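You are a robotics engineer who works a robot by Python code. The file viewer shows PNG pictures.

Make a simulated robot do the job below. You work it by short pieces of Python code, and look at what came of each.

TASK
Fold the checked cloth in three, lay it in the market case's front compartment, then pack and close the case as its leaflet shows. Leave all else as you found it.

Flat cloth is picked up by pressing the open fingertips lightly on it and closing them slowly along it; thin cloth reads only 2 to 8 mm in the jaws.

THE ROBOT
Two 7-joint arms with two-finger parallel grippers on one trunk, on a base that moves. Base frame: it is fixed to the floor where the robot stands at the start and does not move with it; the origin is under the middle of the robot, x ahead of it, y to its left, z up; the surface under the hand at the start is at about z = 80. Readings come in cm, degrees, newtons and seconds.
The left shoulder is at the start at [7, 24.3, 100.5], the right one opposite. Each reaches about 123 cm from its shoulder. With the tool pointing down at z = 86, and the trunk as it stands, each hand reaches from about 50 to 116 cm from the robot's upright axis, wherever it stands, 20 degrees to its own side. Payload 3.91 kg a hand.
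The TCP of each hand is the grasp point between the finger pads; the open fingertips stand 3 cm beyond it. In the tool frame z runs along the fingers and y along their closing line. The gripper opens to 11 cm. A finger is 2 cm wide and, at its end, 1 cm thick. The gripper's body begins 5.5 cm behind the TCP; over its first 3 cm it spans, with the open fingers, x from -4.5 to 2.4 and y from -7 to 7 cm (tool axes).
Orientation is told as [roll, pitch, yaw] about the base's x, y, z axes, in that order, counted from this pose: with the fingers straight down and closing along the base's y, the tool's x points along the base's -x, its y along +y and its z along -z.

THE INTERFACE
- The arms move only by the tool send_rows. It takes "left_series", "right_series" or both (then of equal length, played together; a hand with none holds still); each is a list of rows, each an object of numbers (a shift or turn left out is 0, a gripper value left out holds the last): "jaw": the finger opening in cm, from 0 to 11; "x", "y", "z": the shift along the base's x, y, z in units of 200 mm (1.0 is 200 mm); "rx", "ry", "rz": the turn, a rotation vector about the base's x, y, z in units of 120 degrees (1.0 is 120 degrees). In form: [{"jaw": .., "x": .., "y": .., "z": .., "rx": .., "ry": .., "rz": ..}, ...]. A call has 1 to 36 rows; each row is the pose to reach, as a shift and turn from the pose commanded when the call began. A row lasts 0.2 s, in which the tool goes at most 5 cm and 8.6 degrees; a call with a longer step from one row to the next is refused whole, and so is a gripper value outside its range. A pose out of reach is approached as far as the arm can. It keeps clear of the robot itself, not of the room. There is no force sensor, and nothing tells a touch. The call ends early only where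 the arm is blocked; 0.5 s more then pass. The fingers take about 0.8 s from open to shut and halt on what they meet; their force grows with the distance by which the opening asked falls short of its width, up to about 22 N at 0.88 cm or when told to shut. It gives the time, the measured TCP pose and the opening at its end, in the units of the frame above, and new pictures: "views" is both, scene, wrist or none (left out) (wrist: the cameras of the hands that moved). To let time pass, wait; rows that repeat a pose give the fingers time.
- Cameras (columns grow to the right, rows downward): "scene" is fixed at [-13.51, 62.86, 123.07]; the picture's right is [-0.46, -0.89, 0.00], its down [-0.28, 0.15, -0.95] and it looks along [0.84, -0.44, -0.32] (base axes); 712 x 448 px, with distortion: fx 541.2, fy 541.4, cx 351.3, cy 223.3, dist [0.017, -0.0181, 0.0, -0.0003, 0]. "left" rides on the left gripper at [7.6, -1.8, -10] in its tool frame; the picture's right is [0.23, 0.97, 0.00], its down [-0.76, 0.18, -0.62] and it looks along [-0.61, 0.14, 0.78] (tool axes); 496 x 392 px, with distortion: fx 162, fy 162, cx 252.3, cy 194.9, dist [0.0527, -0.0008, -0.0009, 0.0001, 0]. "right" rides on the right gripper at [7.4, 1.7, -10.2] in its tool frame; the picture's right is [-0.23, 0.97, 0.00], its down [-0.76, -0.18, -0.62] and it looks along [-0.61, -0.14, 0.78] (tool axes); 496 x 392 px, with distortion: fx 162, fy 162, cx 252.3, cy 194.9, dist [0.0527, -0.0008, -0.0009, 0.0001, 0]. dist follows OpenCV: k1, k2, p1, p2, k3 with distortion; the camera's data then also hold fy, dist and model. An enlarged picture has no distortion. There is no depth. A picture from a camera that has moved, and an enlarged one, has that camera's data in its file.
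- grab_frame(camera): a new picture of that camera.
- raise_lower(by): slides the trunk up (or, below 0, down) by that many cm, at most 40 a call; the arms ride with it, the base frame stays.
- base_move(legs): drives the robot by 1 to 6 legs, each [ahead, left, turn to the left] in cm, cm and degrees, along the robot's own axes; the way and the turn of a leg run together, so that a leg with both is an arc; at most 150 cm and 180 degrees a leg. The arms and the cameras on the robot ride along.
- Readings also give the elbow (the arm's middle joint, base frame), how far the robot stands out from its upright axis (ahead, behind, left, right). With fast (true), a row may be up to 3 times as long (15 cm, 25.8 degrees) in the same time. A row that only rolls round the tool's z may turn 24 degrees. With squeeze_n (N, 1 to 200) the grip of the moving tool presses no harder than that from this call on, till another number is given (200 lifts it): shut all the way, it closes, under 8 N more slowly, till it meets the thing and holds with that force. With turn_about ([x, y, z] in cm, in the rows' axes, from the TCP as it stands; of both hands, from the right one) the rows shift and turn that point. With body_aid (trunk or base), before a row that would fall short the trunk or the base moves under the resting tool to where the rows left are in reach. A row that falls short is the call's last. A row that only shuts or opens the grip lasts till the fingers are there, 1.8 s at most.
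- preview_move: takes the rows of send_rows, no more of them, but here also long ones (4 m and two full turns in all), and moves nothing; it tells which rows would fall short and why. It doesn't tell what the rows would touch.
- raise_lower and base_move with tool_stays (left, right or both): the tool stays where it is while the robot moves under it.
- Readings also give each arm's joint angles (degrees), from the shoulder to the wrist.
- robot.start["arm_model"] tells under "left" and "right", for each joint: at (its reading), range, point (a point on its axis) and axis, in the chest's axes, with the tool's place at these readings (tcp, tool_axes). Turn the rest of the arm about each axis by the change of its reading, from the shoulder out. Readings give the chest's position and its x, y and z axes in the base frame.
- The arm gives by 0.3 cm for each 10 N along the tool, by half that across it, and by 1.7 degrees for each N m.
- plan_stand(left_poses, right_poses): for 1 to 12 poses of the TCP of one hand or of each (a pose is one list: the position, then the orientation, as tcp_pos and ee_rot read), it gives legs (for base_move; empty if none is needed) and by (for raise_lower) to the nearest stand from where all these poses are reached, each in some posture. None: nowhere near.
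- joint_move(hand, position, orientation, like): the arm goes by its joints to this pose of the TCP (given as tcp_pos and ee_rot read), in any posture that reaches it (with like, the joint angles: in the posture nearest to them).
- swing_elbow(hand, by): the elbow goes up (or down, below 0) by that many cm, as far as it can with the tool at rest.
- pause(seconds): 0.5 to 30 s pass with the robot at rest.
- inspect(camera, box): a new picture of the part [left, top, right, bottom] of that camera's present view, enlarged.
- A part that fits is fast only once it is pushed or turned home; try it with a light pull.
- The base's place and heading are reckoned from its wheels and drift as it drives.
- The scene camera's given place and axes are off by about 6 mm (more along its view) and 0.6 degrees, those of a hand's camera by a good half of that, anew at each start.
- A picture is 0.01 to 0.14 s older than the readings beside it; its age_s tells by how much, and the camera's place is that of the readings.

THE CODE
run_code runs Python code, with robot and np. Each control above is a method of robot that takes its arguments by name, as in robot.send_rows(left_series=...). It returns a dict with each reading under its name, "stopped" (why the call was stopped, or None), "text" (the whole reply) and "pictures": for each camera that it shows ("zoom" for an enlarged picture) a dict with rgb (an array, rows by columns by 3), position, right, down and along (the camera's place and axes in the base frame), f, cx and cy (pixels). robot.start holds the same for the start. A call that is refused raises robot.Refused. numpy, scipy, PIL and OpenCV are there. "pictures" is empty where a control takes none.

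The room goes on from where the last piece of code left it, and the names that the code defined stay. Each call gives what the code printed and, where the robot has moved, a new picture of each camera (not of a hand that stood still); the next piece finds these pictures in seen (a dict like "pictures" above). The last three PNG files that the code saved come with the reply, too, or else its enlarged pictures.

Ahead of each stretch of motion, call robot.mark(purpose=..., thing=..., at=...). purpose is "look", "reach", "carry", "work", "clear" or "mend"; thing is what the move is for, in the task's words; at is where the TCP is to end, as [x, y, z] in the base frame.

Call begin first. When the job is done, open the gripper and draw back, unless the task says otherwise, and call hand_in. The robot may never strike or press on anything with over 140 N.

Request:
begin()

```text
The code runs in /workdir/runs/start0.
t: 0.0
left_tcp_pos: [52.49, 47.69, 100.59]
left_ee_rot: [0.0, 0.2, 0.0]
left_finger_gap: 10.98
left_joint angles: [62.0, 80.6, -34.1, 126.1, 103.4, -115.1, 46.2]
left_elbow: [18.02, 77.36, 98.05]
right_tcp_pos: [73.95, -2.08, 103.63]
right_ee_rot: [0.0, 0.0, -0.1]
right_finger_gap: 10.99
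right_joint angles: [99.1, 28.8, -77.1, 99.3, -79.3, 105.4, -107.2]
right_elbow: [55.23, -46.95, 109.23]
trunk travel left (down, up): [-45.0, 49.0]
robot x, y, heading: [0.24, -0.32, -0.2]
stands out: [79.5, 27.0, 86.6, 55.4]
chest position: [0.75, 0.32, 100.45]
chest axes: [[1.0, 0.0, -0.0083], [0.0, 1.0, -0.003], [0.0083, 0.003, 1.0]]
at 0 s; pictures: scene, right, left
```

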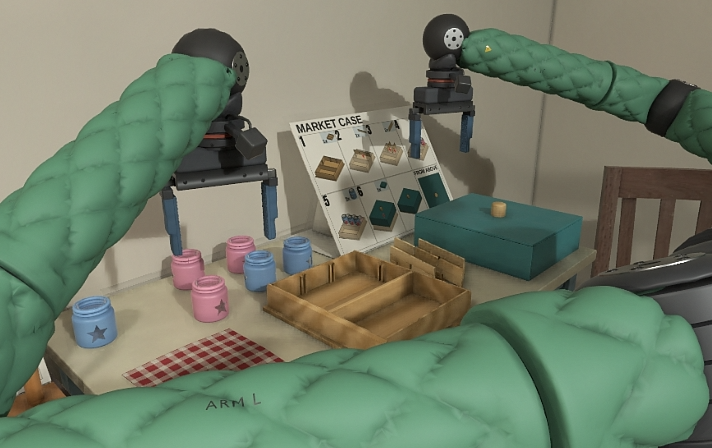

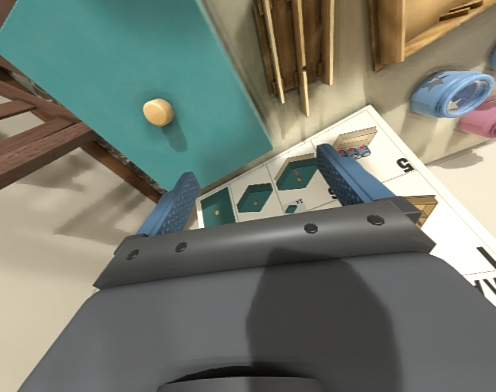

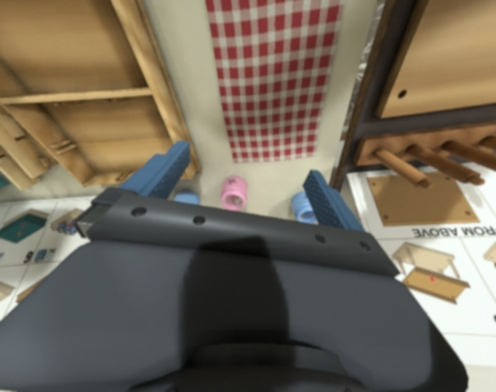

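```python
import os
print(os.getcwd())
print(robot.start.keys())
print(robot.start['text'])
for k,v in robot.start['pictures'].items():
    print(k,{a:b for a,b in v.items() if a!='rgb'})
print(robot.start['arm_model'])
r=robot.inspect(camera='scene',box=[280,100,470,260])
print(r['text'])
print({a:b for a,b in r['pictures']['zoom'].items() if a!='rgb'}, r['pictures']['zoom']['rgb'].shape)
```

```text
/workdir/runs/start0
dict_keys(['stopped', 'text', 't', 'left_tcp_pos', 'left_ee_rot', 'left_finger_gap', 'left_joint angles', 'left_elbow', 'right_tcp_pos', 'right_ee_rot', 'right_finger_gap', 'right_joint angles', 'right_elbow', 'trunk travel left (down, up)', 'robot x, y, heading', 'stands out', 'chest position', 'chest axes', 'pictures', 'arm_model'])
t: 0.0
left_tcp_pos: [52.49, 47.69, 100.59]
left_ee_rot: [0.0, 0.2, 0.0]
left_finger_gap: 10.98
left_joint angles: [62.0, 80.6, -34.1, 126.1, 103.4, -115.1, 46.2]
left_elbow: [18.02, 77.36, 98.05]
right_tcp_pos: [73.95, -2.08, 103.63]
right_ee_rot: [0.0, 0.0, -0.1]
right_finger_gap: 10.99
right_joint angles: [99.1, 28.8, -77.1, 99.3, -79.3, 105.4, -107.2]
right_elbow: [55.23, -46.95, 109.23]
trunk travel left (down, up): [-45.0, 49.0]
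robot x, y, heading: [0.24, -0.32, -0.2]
stands out: [79.5, 27.0, 86.6, 55.4]
chest position: [0.75, 0.32, 100.45]
chest axes: [[1.0, 0.0, -0.0083], [0.0, 1.0, -0.003], [0.0083, 0.003, 1.0]]
scene {'position': array([-13.51,  62.86, 123.07]), 'right': array([-0.4629, -0.8864,  0.    ]), 'down': array([-0.2802,  0.1463, -0.9487]), 'along': array([ 0.841 , -0.4391, -0.3161]), 'f': 541.2, 'cx': 351.3, 'cy': 223.3, 'fy': 541.4, 'dist': array([ 0.017 , -0.0181,  0.    , -0.0003,  0.    ]), 'model': 'radial', 'age_s': 0.073}
right {'position': array([ 66.43,  -0.33, 113.69]), 'right': array([ 0.2271,  0.9739, -0.0011]), 'down': array([ 0.7623, -0.177 ,  0.6225]), 'along': array([ 0.606 , -0.1422, -0.7826]), 'f': 162.0, 'cx': 252.3, 'cy': 194.9, 'fy': 162.0, 'dist': array([ 0.0527, -0.0008, -0.0009,  0.0001,  0.    ]), 'model': 'radial', 'age_s': 0.048}
left {'position': array([ 44.98,  46.05, 110.53]), 'right': array([-2.272e-01,  9.739e-01,  8.000e-04]), 'down': array([0.7626, 0.1775, 0.622 ]), 'along': array([ 0.6056,  0.1419, -0.783 ]), 'f': 162.0, 'cx': 252.3, 'cy': 194.9, 'fy': 162.0, 'dist': array([ 0.0527, -0.0008, -0.0009,  0.0001,  0.    ]), 'model': 'radial', 'age_s': 0.038}
{'left': {'at': [61.99, 80.58, -34.07, 126.07, 103.37, -115.09, 46.24], 'range': [[-66.0, 170.0], [-23.0, 147.0], [-147.0, 147.0], [2.0, 144.0], [-164.0, 164.0], [-115.0, 115.0], [-172.0, 172.0]], 'point': [[6.17, 15.28, 0.17], [6.17, 23.95, 0.2], [8.52, 39.96, -0.98], [17.26, 76.96, -1.96], [29.51, 69.24, 5.74], [50.56, 46.96, 20.33], [50.64, 46.99, 14.83]], 'axis': [[0.0, -1.0, -0.003], [0.4623, -0.0027, 0.8867], [-0.1451, -0.9867, 0.0727], [0.4657, -0.1329, -0.8749], [-0.6201, 0.6563, -0.4298], [-0.7219, -0.6919, -0.0149], [-0.0152, -0.0056, 0.9999]], 'slides': [False, False, False, False, False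, False, False], 'tcp': [50.85, 47.07, 1.33], 'tool_axes': [[-0.9999, -0.0004, -0.0152], [-0.0005, 1.0, 0.0056], [0.0152, 0.0056, -0.9999]]}, 'right': {'at': [99.15, 28.81, -77.11, 99.27, -79.32, 105.36, -107.21], 'range': [[-66.0, 170.0], [-23.0, 147.0], [-147.0, 147.0], [2.0, 144.0], [-164.0, 164.0], [-115.0, 115.0], [-172.0, 172.0]], 'point': [[6.17, -15.89, 0.08], [6.17, -24.55, 0.05], [20.19, -32.38, 2.4], [54.47, -47.47, 9.01], [62.38, -34.04, 14.09], [71.93, -2.81, 23.39], [72.01, -2.79, 17.89]], 'axis': [[0.0, -1.0, -0.003], [0.1671, 0.003, -0.9859], [0.8639, -0.4823, 0.145], [-0.2689, -0.1984, 0.9425], [0.2812, 0.9198, 0.2738], [-0.9551, 0.296, -0.0135], [0.0157, 0.0048, -0.9999]], 'slides': [False, False, False, False, False, False, False], 'tcp': [72.22, -2.72, 4.39], 'tool_axes': [[-0.9999, 0.0001, -0.0157], [0.0001, 1.0, 0.0048], [0.0157, 0.0048, -0.9999]]}}
2.81 times; it has an f, cx and cy of its own
{'position': array([-13.51,  62.86, 123.07]), 'right': array([-0.4629, -0.8864,  0.    ]), 'down': array([-0.2802,  0.1463, -0.9487]), 'along': array([ 0.841 , -0.4391, -0.3161]), 'f': 1520.6, 'cx': 289.4, 'cy': 345.8, 'age_s': 0.073} (449, 712, 3)
at 0 s; pictures: 002_zoom.png
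```

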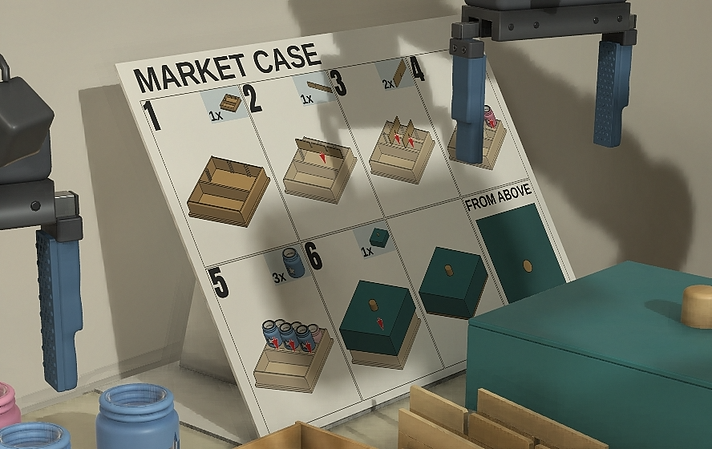

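```python
from PIL import Image
import cv2
def save(name,rgb,s=1):
    im=Image.fromarray(rgb)
    if s!=1: im=im.resize((int(im.width*s),int(im.height*s)),Image.LANCZOS)
    im.save(name)
Z={}
def zoom(cam,box,name,s=1.5):
    r=robot.inspect(camera=cam,box=box)
    p=r['pictures']['zoom']; Z[name]=p
    save(name+'.png',p['rgb'],s)
    print(name,r['text'],p['f'],p['cx'],p['cy'],p['rgb'].shape)
    return p
zoom('scene',[305,118,385,190],'a',2)
zoom('scene',[360,110,440,180],'b',2)
zoom('scene',[325,178,405,250],'c',2)
```

```text
a 6.24 times; it has an f, cx and cy of its own 3379.0 395.3 656.6 (449, 712, 3)
b 6.42 times; it has an f, cx and cy of its own 3473.9 43.6 726.5 (449, 712, 3)
c 6.24 times; it has an f, cx and cy of its own 3375.1 270.3 282.4 (449, 712, 3)
at 0 s; pictures: a.png, b.png, c.png
```

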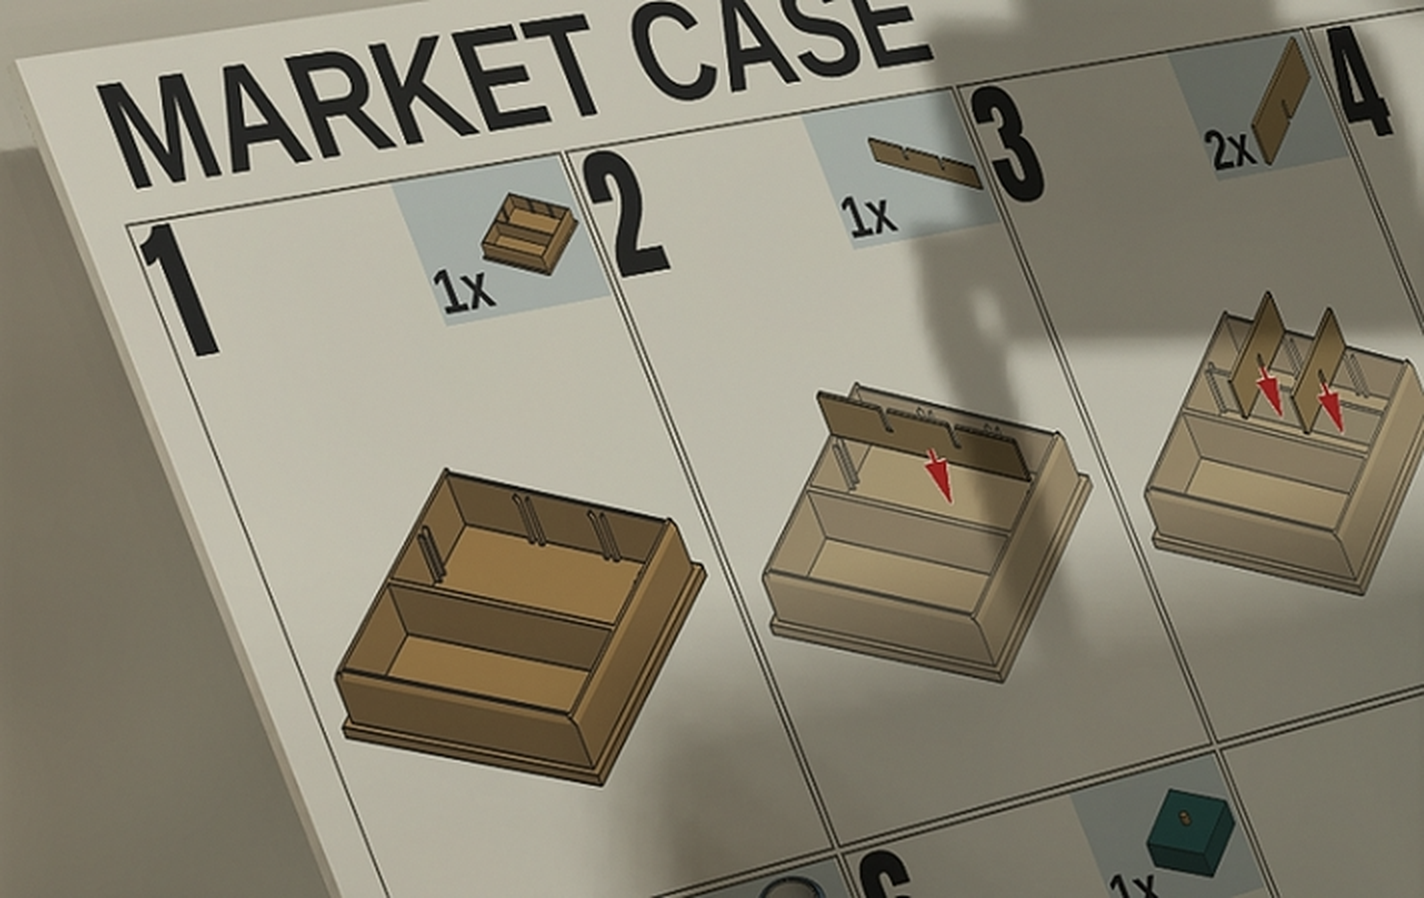

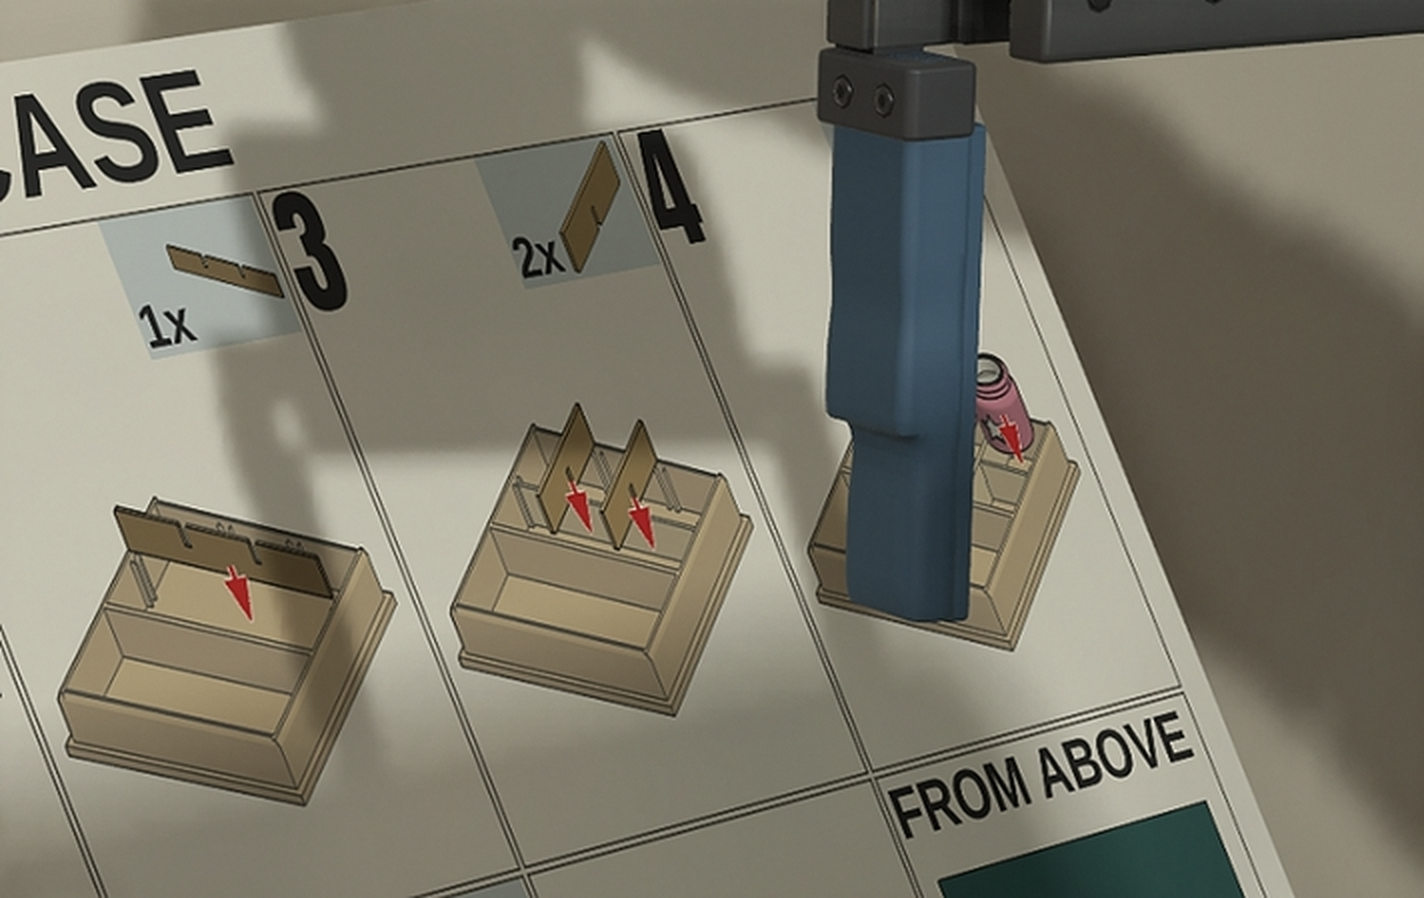

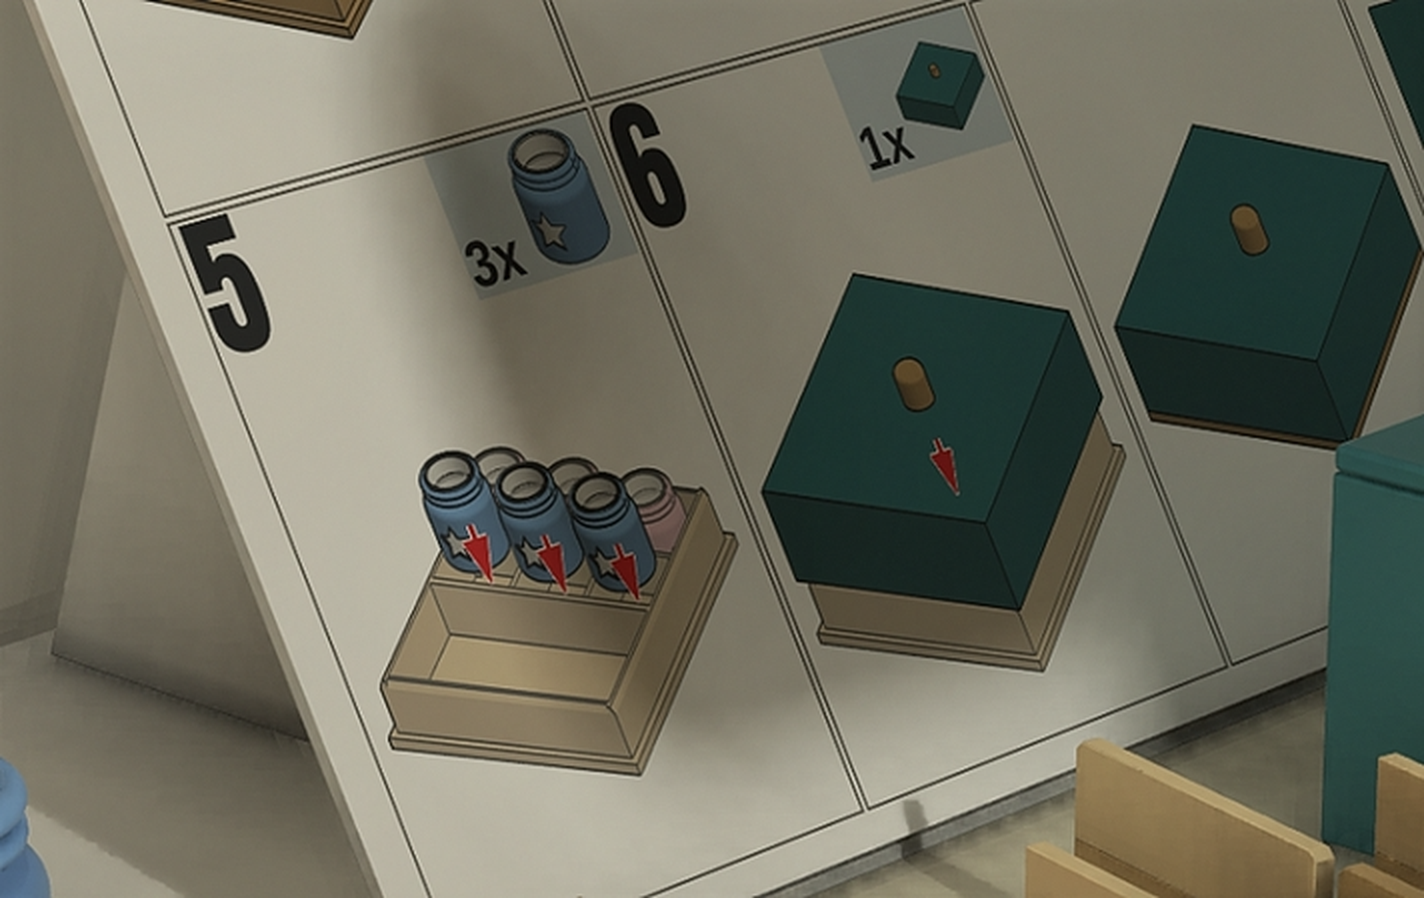

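```python
zoom('scene',[255,225,485,365],'case',2)
zoom('scene',[60,225,330,400],'jars',2)
zoom('scene',[380,180,610,320],'lid',2)
```

```text
case 3.10 times; it has an f, cx and cy of its own 1676.6 298.0 2.6 (449, 712, 3)
jars 2.57 times; it has an f, cx and cy of its own 1391.5 756.2 -4.5 (449, 712, 3)
lid 3.10 times; it has an f, cx and cy of its own 1680.1 -89.1 141.7 (449, 712, 3)
at 0 s; pictures: case.png, jars.png, lid.png
```

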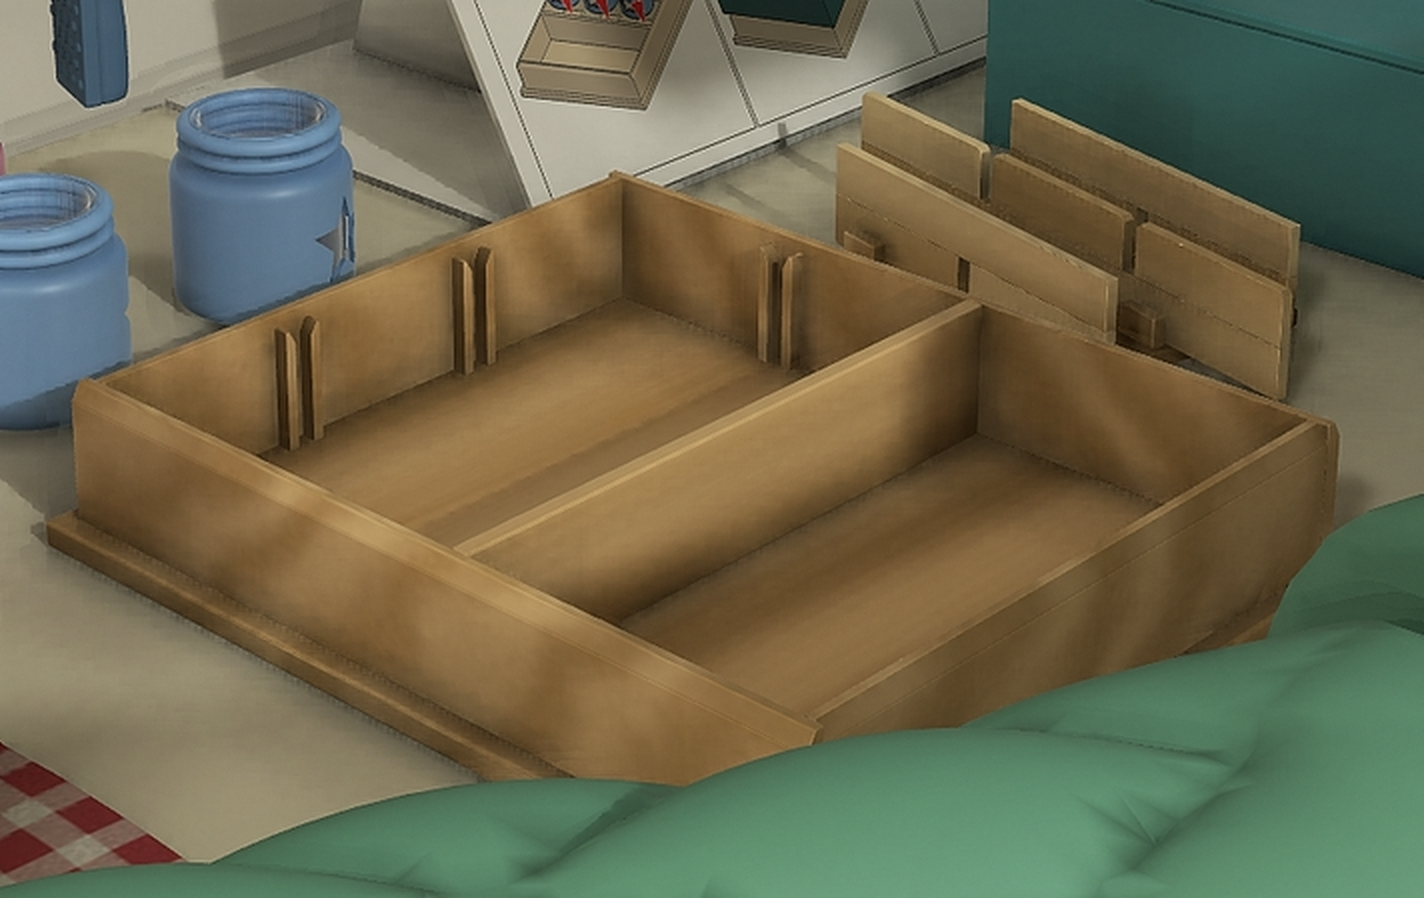

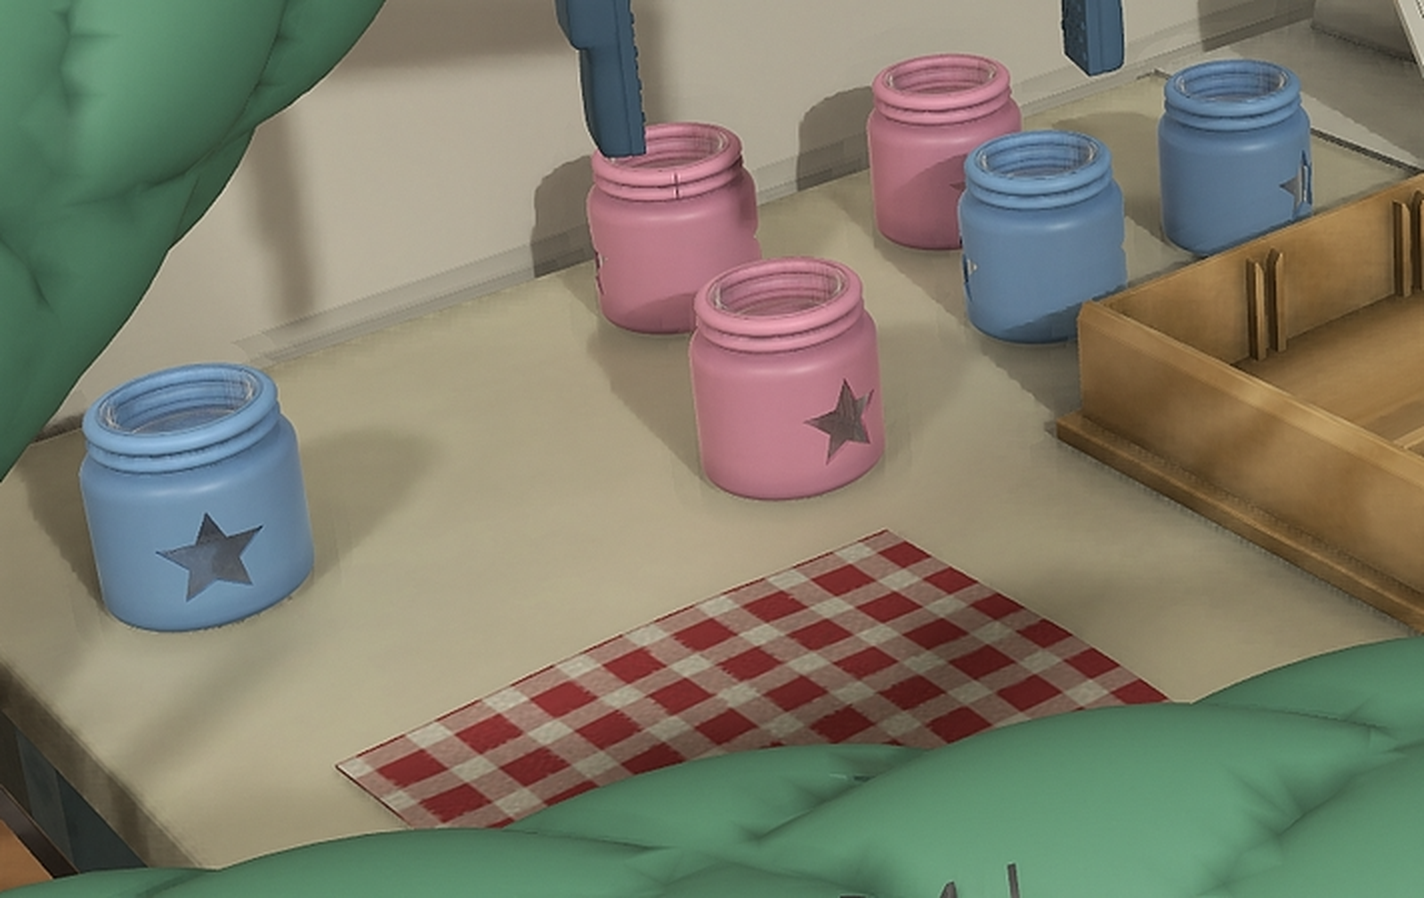

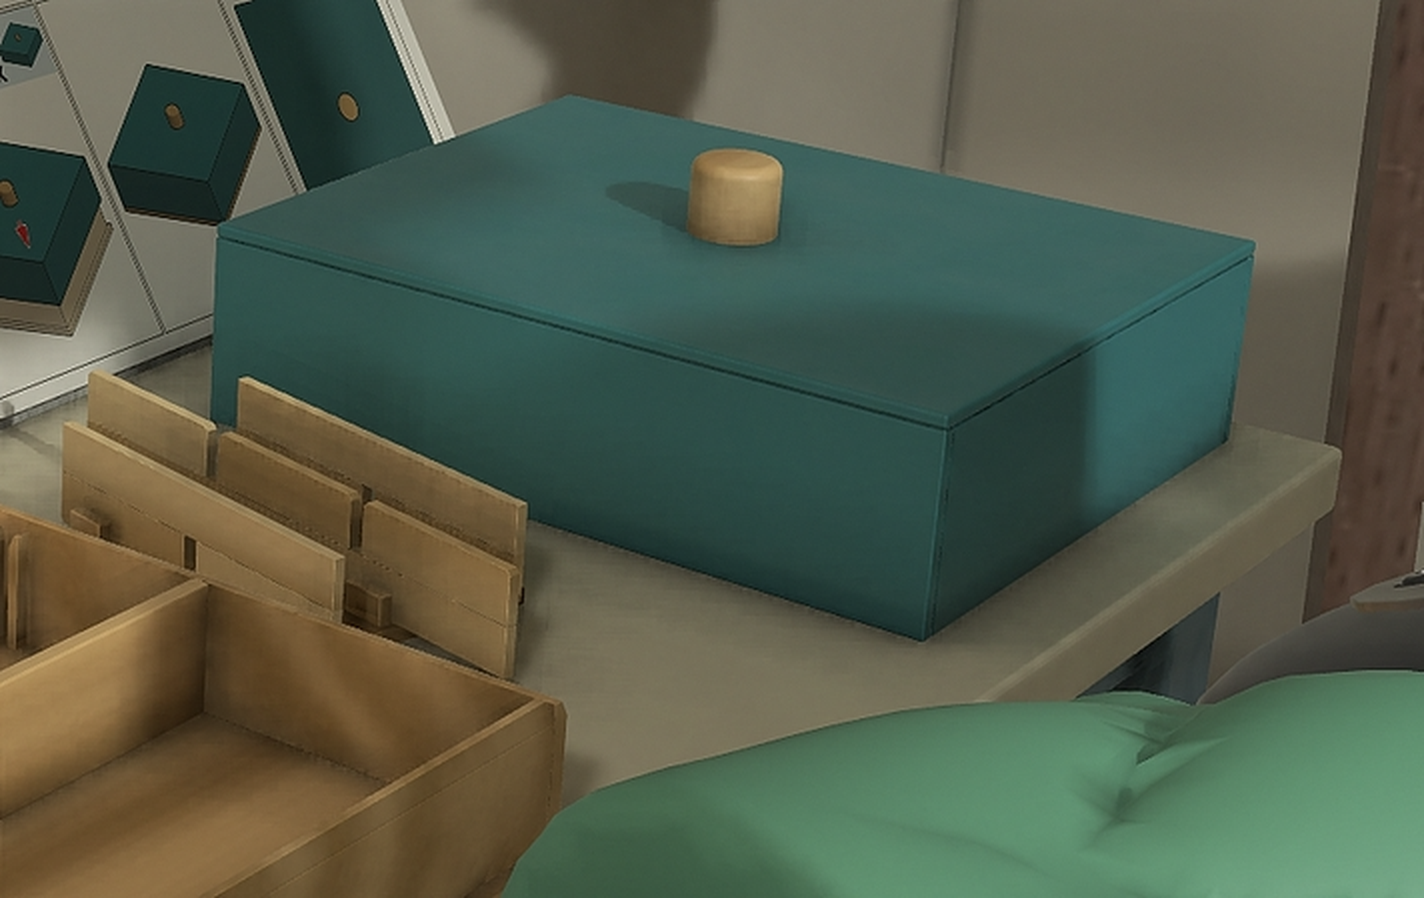

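```python
zoom('left',[0,0,496,250],'L0',2)
zoom('right',[0,0,496,250],'R0',2)
zoom('right',[230,0,410,130],'R1',2)
```

```text
L0 1.10 times; it has an f, cx and cy of its own 178.6 251.6 205.7 (388, 496, 3)
R0 1.10 times; it has an f, cx and cy of its own 178.6 251.6 205.7 (388, 496, 3)
R1 2.89 times; it has an f, cx and cy of its own 467.5 63.7 538.5 (388, 496, 3)
at 0 s; pictures: L0.png, R0.png, R1.png
```

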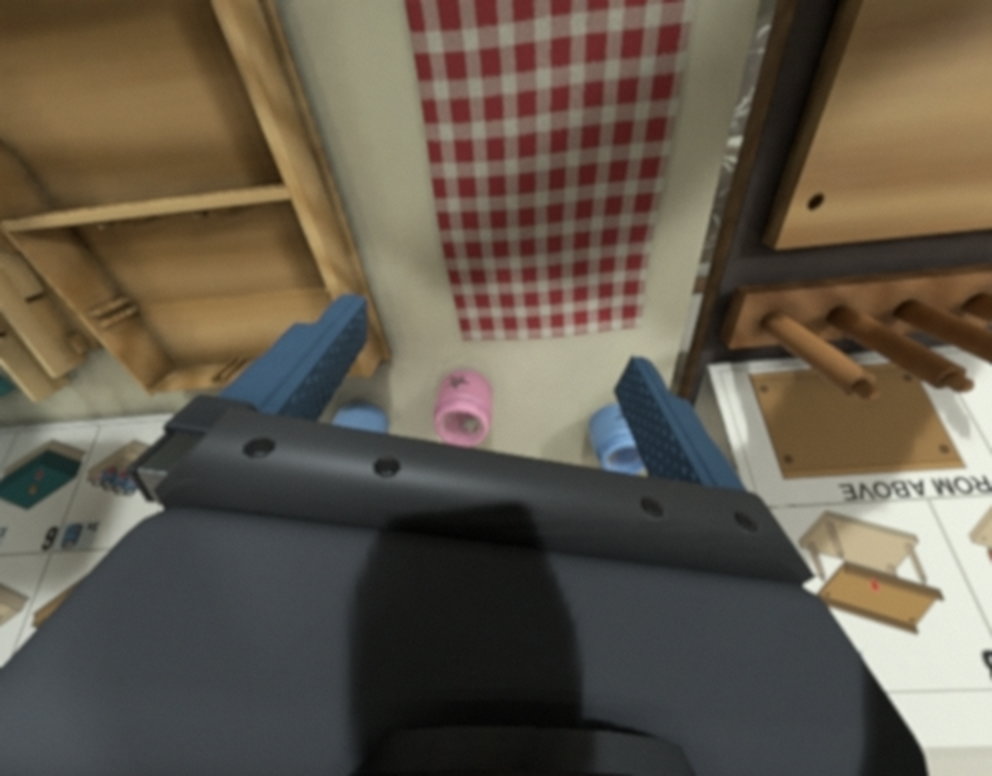

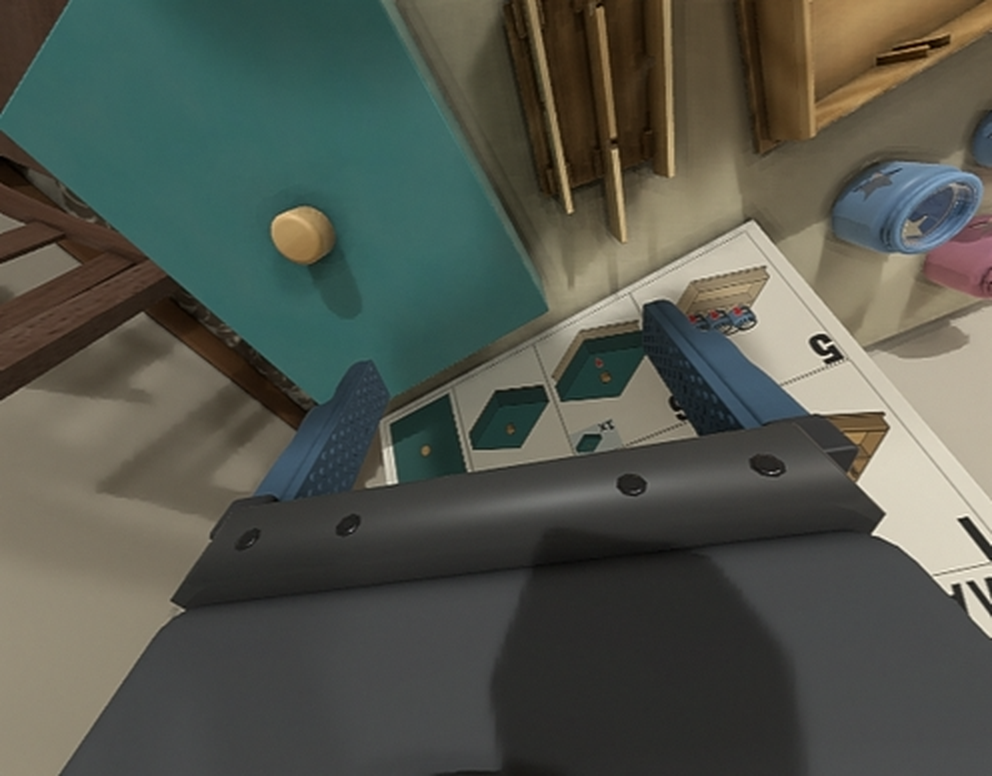

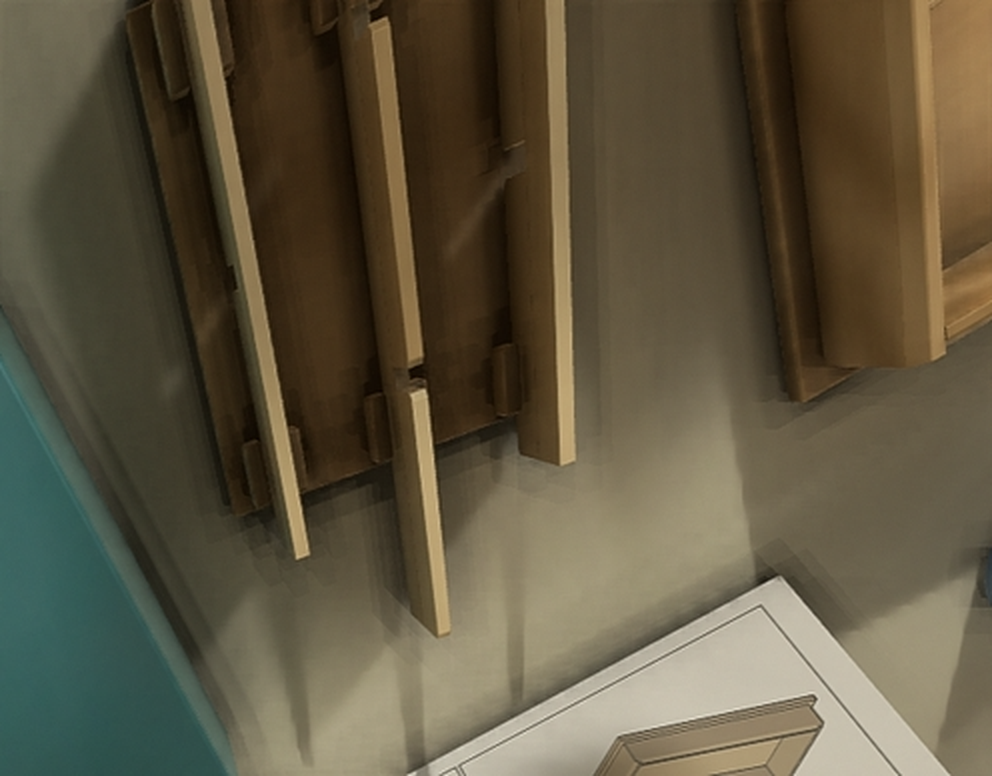

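```python
np.set_printoptions(precision=2,suppress=True,linewidth=160)
from scipy.spatial.transform import Rotation as Rot
def ray(p,u,v,s=1):
    # (u,v) in pixel of picture scaled by s
    u=(u+0.5)/s-0.5; v=(v+0.5)/s-0.5
    fy=p.get('fy',p['f'])
    if p.get('dist') is not None:
        K=np.array([[p['f'],0,p['cx']],[0,fy,p['cy']],[0,0,1.]])
        x,y=cv2.undistortPointsIter(np.array([[[u,v]]],float),K,np.array(p['dist'],float),None,None,(3,100,1e-9))[0,0]
    else:
        x=(u-p['cx'])/p['f']; y=(v-p['cy'])/fy
    d=np.array(p['along'])+x*np.array(p['right'])+y*np.array(p['down'])
    return np.array(p['position'],float),d/np.linalg.norm(d)
def onz(p,u,v,z,s=1):
    o,d=ray(p,u,v,s); return o+d*(z-o[2])/d[2]
def tri(*rs):
    A=np.zeros((3,3));b=np.zeros(3)
    for o,d in rs:
        M=np.eye(3)-np.outer(d,d);A+=M;b+=M@o
    X=np.linalg.solve(A,b)
    return X,[round(float(np.linalg.norm(np.cross(X-o,d))),2) for o,d in rs]
def proj(p,X,s=1):
    X=np.atleast_2d(np.array(X,float))-np.array(p['position'])
    c=np.stack([X@np.array(p['right']),X@np.array(p['down']),X@np.array(p['along'])],1)
    x=c[:,0]/c[:,2];y=c[:,1]/c[:,2]
    if p.get('dist') is not None:
        k1,k2,p1,p2,k3=p['dist']; r2=x*x+y*y; g=1+k1*r2+k2*r2**2+k3*r2**3
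        x,y=x*g+2*p1*x*y+p2*(r2+2*x*x), y*g+p1*(r2+2*y*y)+2*p2*x*y
    uv=np.stack([x*p['f']+p['cx'],y*p.get('fy',p['f'])+p['cy']],1)
    return (uv+0.5)*s-0.5
S0=robot.start['pictures']
print('cloth far-left',tri(ray(Z['jars'],336,767,2),ray(Z['L0'],641,326,2)))
print('cloth far-right',tri(ray(Z['jars'],886,531,2),ray(Z['L0'],463,340,2)))
print('case base back-left',tri(ray(Z['case'],48,541,2),ray(Z['L0'],390,358,2)))
print('case back-right top',tri(ray(Z['case'],617,173,2),ray(Z['R1'],937,355,2),ray(Z['L0'],147,392,2)))
print('mid wall left top',tri(ray(Z['case'],462,552,2),ray(Z['L0'],288,192,2)))
print('mid wall right top',tri(ray(Z['case'],975,303,2),ray(Z['L0'],5,227,2)))
print('long div far top',tri(ray(Z['case'],868,93,2),ray(Z['R1'],443,635,2)))
print('near short div far top',tri(ray(Z['case'],842,145,2),ray(Z['R1'],567,463,2)))
print('far short div far top',tri(ray(Z['case'],1018,99,2),ray(Z['R1'],303,557,2)))
print('lid far left top',tri(ray(Z['lid'],218,226,2),ray(Z['R0'],548,312,2)))
print('lid knob top',tri(ray(Z['lid'],737,162,2),ray(Z['R0'],297,237,2)))
print('lid near right top',tri(ray(Z['lid'],1254,243,2),ray(Z['R0'],0,128,2)))
print('pink jar top',tri(ray(Z['jars'],778,288,2),ray(Z['L0'],463,423,2)))
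print('blue jar top',tri(ray(Z['jars'],1232,80,2),ray(Z['R0'],940,212,2)))
```

```text
cloth far-left (array([55.59, 61.08, 81.16]), [0.11, 0.11])
cloth far-right (array([59.95, 45.69, 81.92]), [0.23, 0.23])
case base back-left (array([63.22, 39.38, 81.96]), [0.33, 0.33])
case back-right top (array([70.89, 18.53, 85.03]), [0.93, 0.38, 1.08])
mid wall left top (array([50.71, 33.55, 85.76]), [0.65, 0.65])
mid wall right top (array([57.3 , 14.74, 85.3 ]), [0.93, 0.93])
long div far top (array([74.84,  6.7 , 85.31]), [0.09, 0.09])
near short div far top (array([71.39,  9.86, 85.21]), [0.14, 0.14])
far short div far top (array([71.87,  2.95, 85.46]), [0.24, 0.24])
lid far left top (array([77.33,  0.32, 88.72]), [0.12, 0.12])
lid knob top (array([ 68.22, -13.68,  91.23]), [0.58, 0.58])
lid near right top (array([ 59.61, -28.79,  88.25]), [0.77, 0.77])
pink jar top (array([63.94, 47.12, 88.45]), [0.02, 0.02])
blue jar top (array([77.39, 26.99, 87.02]), [0.26, 0.26])
at 0 s; pictures: none, as the robot has not moved
```

```python
def ortho(p,z,x0,x1,y0,y1,res=10,grid=5):
    # top-down view: up = +x, left = +y
    H=int((x1-x0)*res);W=int((y1-y0)*res)
    xs=x1-(np.arange(H)+.5)/res; ys=y1-(np.arange(W)+.5)/res
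    X,Y=np.meshgrid(xs,ys,indexing='ij')
    P=np.stack([X.ravel(),Y.ravel(),np.full(X.size,z)],1)
    uv=proj(p,P)
    c=(P-p['position'])@p['along']
    rr=np.linalg.norm(np.stack([(P-p['position'])@p['right'],(P-p['position'])@p['down']],1),axis=1)/np.maximum(c,1e-6)
    uv[(c<=0)|(rr>2.5)]=-100
    im=cv2.remap(p['rgb'],uv[:,0].reshape(H,W).astype(np.float32),uv[:,1].reshape(H,W).astype(np.float32),cv2.INTER_CUBIC)
    im=np.ascontiguousarray(im)
    if grid:
        ov=im.copy()
        for x in np.arange(np.ceil(x0/grid)*grid,x1,grid):
            r=int(round((x1-x)*res-.5)); cv2.line(ov,(0,r),(W,r),(0,255,255),1); cv2.putText(im,'%g'%x,(2,r-2),0,0.45,(255,255,0),1);cv2.putText(ov,'%g'%x,(2,r-2),0,0.45,(255,255,0),1)
        for y in np.arange(np.ceil(y0/grid)*grid,y1,grid):
            c_=int(round((y1-y)*res-.5)); cv2.line(ov,(c_,0),(c_,H),(0,255,255),1); cv2.putText(im,'%g'%y,(c_+2,12),0,0.45,(255,255,0),1);cv2.putText(ov,'%g'%y,(c_+2,12),0,0.45,(255,255,0),1)
        im=cv2.addWeighted(im,0.7,ov,0.3,0)
    return im
save('o1.png',ortho(S0['scene'],80.5,20,100,-40,80,10))
save('o2.png',ortho(S0['left'],80.5,20,100,-10,100,10))
save('o3.png',ortho(S0['right'],80.5,40,110,-50,60,10))
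```

```text
at 0 s; pictures: o1.png, o2.png, o3.png
```

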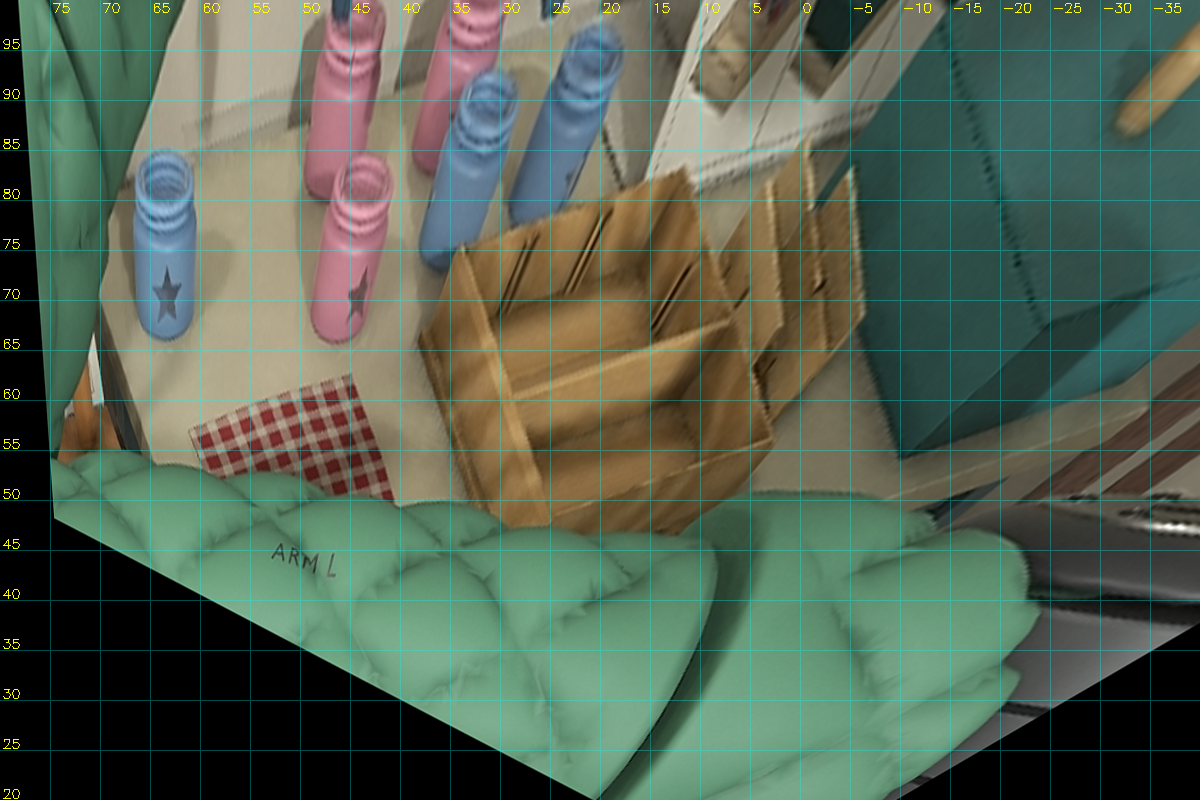

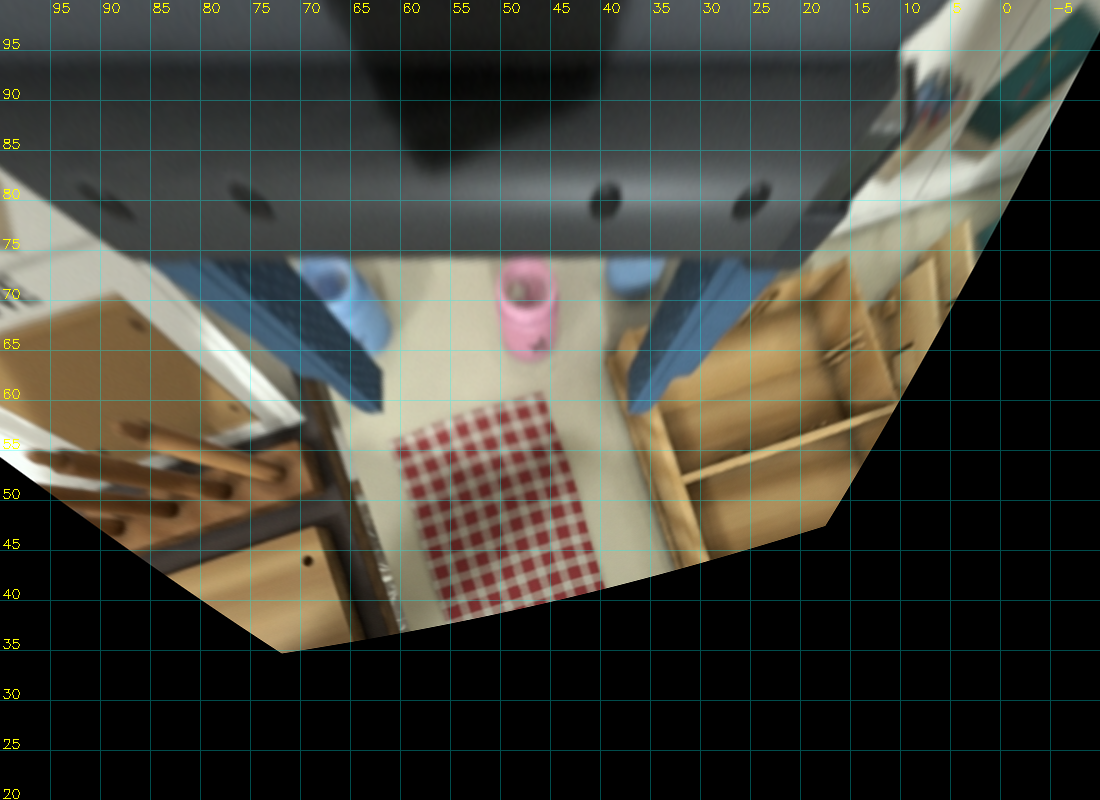

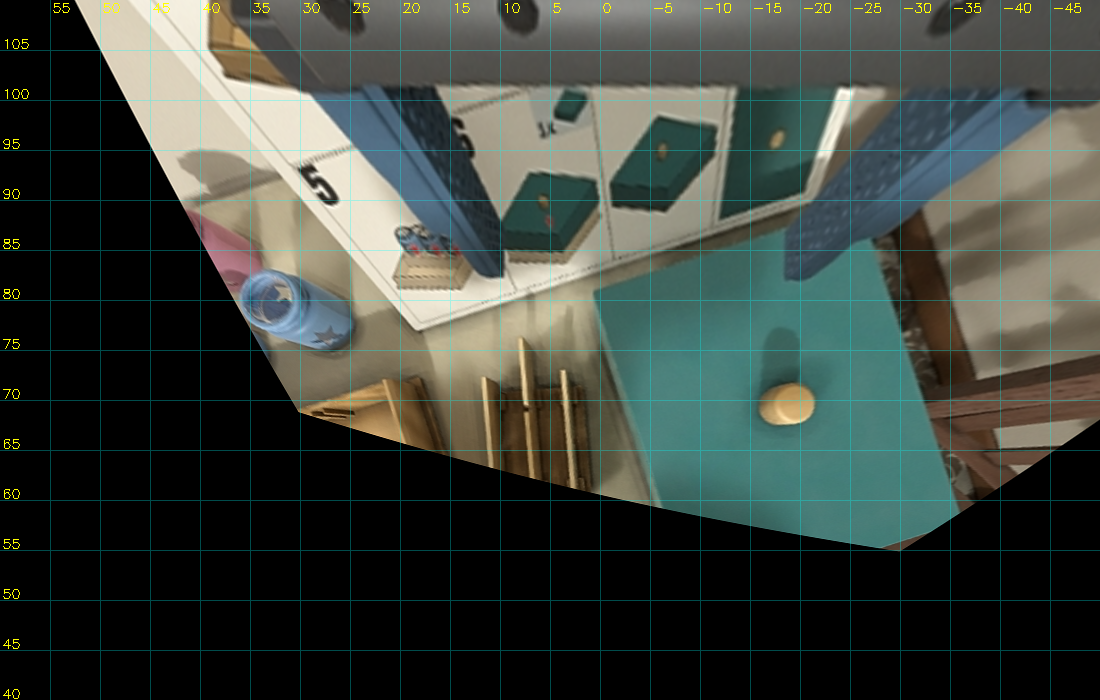

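```python
from scipy.optimize import least_squares
AM=robot.start['arm_model']
R0=np.diag([-1.,1,-1])
def Rrpy(rpy): return Rot.from_euler('xyz',rpy,degrees=True).as_matrix()@R0
def rpyR(R): return Rot.from_matrix(R@R0.T).as_euler('xyz',degrees=True)
def fk(hand,q,chest=None,axes=None):
    m=AM[hand]; R=np.eye(3); t=np.zeros(3); pts=[]
    for i in range(7):
        p=np.array(m['point'][i]);a=np.array(m['axis'][i]);a=a/np.linalg.norm(a)
        pts.append(R@p+t)
        Ri=Rot.from_rotvec(a*np.radians(q[i]-m['at'][i])).as_matrix()
        t=R@(p-Ri@p)+t; R=R@Ri
    tcp=R@np.array(m['tcp'])+t; Rt=R@np.array(m['tool_axes']).T
    C=np.array(robot.start['chest axes']).T if axes is None else np.array(axes).T
    c=np.array(robot.start['chest position']) if chest is None else np.array(chest)
    return C@tcp+c,C@Rt,[C@p+c for p in pts]
def ik(hand,pos,R,q0,chest=None,w=0.003):
    lo,hi=np.array(AM[hand]['range']).T
    def f(q):
        p,Rt,_=fk(hand,q,chest)
        return np.r_[p-pos,30*Rot.from_matrix(Rt@R.T).as_rotvec(),w*(q-q0)]
    s=least_squares(f,np.clip(q0,lo+1e-3,hi-1e-3),bounds=(lo,hi))
    return s.x,np.linalg.norm(s.fun[:6])
print(fk('left',robot.start['left_joint angles'])[:2])
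for dz in [0,20,30,40]:
    ch=np.array(robot.start['chest position'])+[0,0,dz]
    q=np.array(robot.start['left_joint angles'])
    for k in np.linspace(0,1,6):
        q,e=ik('left',np.array(robot.start['left_tcp_pos']),Rrpy([0,0,0]),q,np.array(robot.start['chest position'])+[0,0,dz*k])
    print('dz',dz,q,e,fk('left',q,ch)[2][3])
    for yaw in (107,-73):
      qq=q.copy()
      for pos in ([37,46.8,83],[57,53,83],[48.5,22.5,92]):
        qq,e=ik('left',np.array(pos),Rrpy([0,0,yaw]),qq,ch)
        print('   ',yaw,pos,qq,round(e,2),fk('left',qq,ch)[2][3])
print(robot.plan_stand(left_poses=[[37,46.8,83,0,0,-73],[57,53,83,0,0,-73],[48.5,22.5,92,0,0,17],[48.5,22.5,85,0,0,17]])['text'])
zoom('scene',[110,315,300,400],'cl',2)
zoom('left',[190,0,360,180],'cl2',2)
```

```text
(array([ 51.58,  47.39, 101.2 ]), array([[-1.  ,  0.  ,  0.01],
       [ 0.  ,  1.  ,  0.  ],
       [-0.01,  0.  , -1.  ]]))
dz 0 [  61.59   80.05  -34.57  125.09  102.5  -114.98   45.48] 7.241597045089957e-14 [18.42 77.17 97.78]
    107 [37, 46.8, 83] [ 58.11 105.37 -60.17 144.    95.36 -83.18 147.35] 1.51 [ -1.64  77.26 108.02]
    107 [57, 53, 83] [ 61.53  86.22 -58.66 121.03  89.97 -93.44 141.31] 0.0 [13.75 78.02 99.01]
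    107 [48.5, 22.5, 92] [ 153.5    45.43 -147.    139.56  116.75  -60.3   172.  ] 0.24 [ 27.29  61.38 134.37]
    -73 [37, 46.8, 83] [ 60.44 105.05 -62.11 144.    95.2  -83.91 -32.59] 1.51 [ -1.68  77.34 107.39]
    -73 [57, 53, 83] [ 63.5   86.31 -60.72 121.04  90.05 -93.27 -38.7 ] 0.0 [13.73 78.02 99.15]
    -73 [48.5, 22.5, 92] [  79.75   59.39  -62.84  139.77  100.81 -105.74    7.63] 0.0 [37.11 69.13 96.78]
dz 20 [ 45.89  86.86 -45.9  129.47  88.34 -91.42  41.7 ] 0.00015633547373700553 [ 12.76  78.12 118.46]
    107 [37, 46.8, 83] [ 36.42  98.21 -69.65 140.99  67.37 -64.58 156.31] 0.0 [  5.42  78.29 124.73]
    107 [57, 53, 83] [ 45.33  82.83 -63.74 117.18  76.91 -76.33 141.68] 0.0 [ 15.22  77.51 114.62]
    107 [48.5, 22.5, 92] [  29.1    49.26  -35.48  139.82   66.25 -115.    172.  ] 1.37 [27.52 63.83 89.73]
    -73 [37, 46.8, 83] [ 29.92  98.63 -63.73 141.    67.43 -63.54 -23.21] 0.0 [  5.94  78.23 125.52]
    -73 [57, 53, 83] [ 39.87  82.46 -57.79 117.19  76.5  -77.15 -38.53] 0.0 [ 14.99  77.46 113.95]
    -73 [48.5, 22.5, 92] [  50.88   59.    -60.79  140.04   73.42 -100.91    1.39] 0.0 [ 31.83  68.95 102.6 ]
dz 30 [ 39.71  85.55 -51.74 128.01  79.89 -82.77  41.86] 0.00018916929154849432 [ 13.23  77.96 126.53]
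    107 [37, 46.8, 83] [ 25.15  91.22 -68.85 134.54  56.93 -59.63 159.8 ] 0.0 [  9.11  78.41 128.99]
    107 [57, 53, 83] [ 36.13  78.27 -62.62 112.    70.53 -70.25 141.59] 0.0 [ 16.68  76.54 120.04]
    107 [48.5, 22.5, 92] [  26.76   52.27  -46.32  136.03   57.26 -104.75  172.  ] 0.0 [ 25.06  65.4  100.23]
    -73 [37, 46.8, 83] [ 23.73  91.24 -67.46 134.55  56.92 -59.58 -20.17] 0.0 [  9.13  78.41 129.03]
    -73 [57, 53, 83] [ 34.95  78.16 -61.27 112.01  70.39 -70.51 -38.52] 0.0 [ 16.57  76.52 119.83]
    -73 [48.5, 22.5, 92] [ 41.73  58.27 -63.93 136.05  61.7  -95.16  -2.27] 0.0 [ 28.95  68.51 108.26]
dz 40 [ 34.3   82.13 -56.71 124.21  71.71 -75.75  42.24] 0.00021420361444993776 [ 14.51  77.41 133.01]
    107 [37, 46.8, 83] [ 12.42  83.18 -62.83 126.17  49.34 -56.74 160.41] 0.0 [ 10.66  77.57 131.41]
    107 [57, 53, 83] [ 25.7   71.81 -57.51 104.81  64.32 -66.36 139.88] 0.0 [ 17.33  74.66 123.49]
    107 [48.5, 22.5, 92] [ 28.66  54.74 -59.86 129.73  50.8  -91.87 172.  ] 0.0 [ 24.78  66.57 111.72]
    -73 [37, 46.8, 83] [ 21.49  83.62 -72.52 126.18  49.31 -55.81 -18.63] 0.0 [ 11.45  77.62 132.06]
    -73 [57, 53, 83] [ 33.01  73.   -66.62 104.81  65.67 -63.91 -38.86] 0.0 [ 18.54  74.98 125.33]
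    -73 [48.5, 22.5, 92] [ 36.12  56.78 -68.65 129.74  52.71 -87.94  -4.91] 0.0 [ 27.18  67.61 115.05]
legs: [[-7.5, 0.0, 0.0]]
by: 0.0
cl 3.76 times; it has an f, cx and cy of its own 2035.6 904.5 -279.2 (449, 712, 3)
cl2 2.31 times; it has an f, cx and cy of its own 374.6 197.6 421.4 (388, 496, 3)
at 0 s; pictures: scene, cl.png, cl2.png
```

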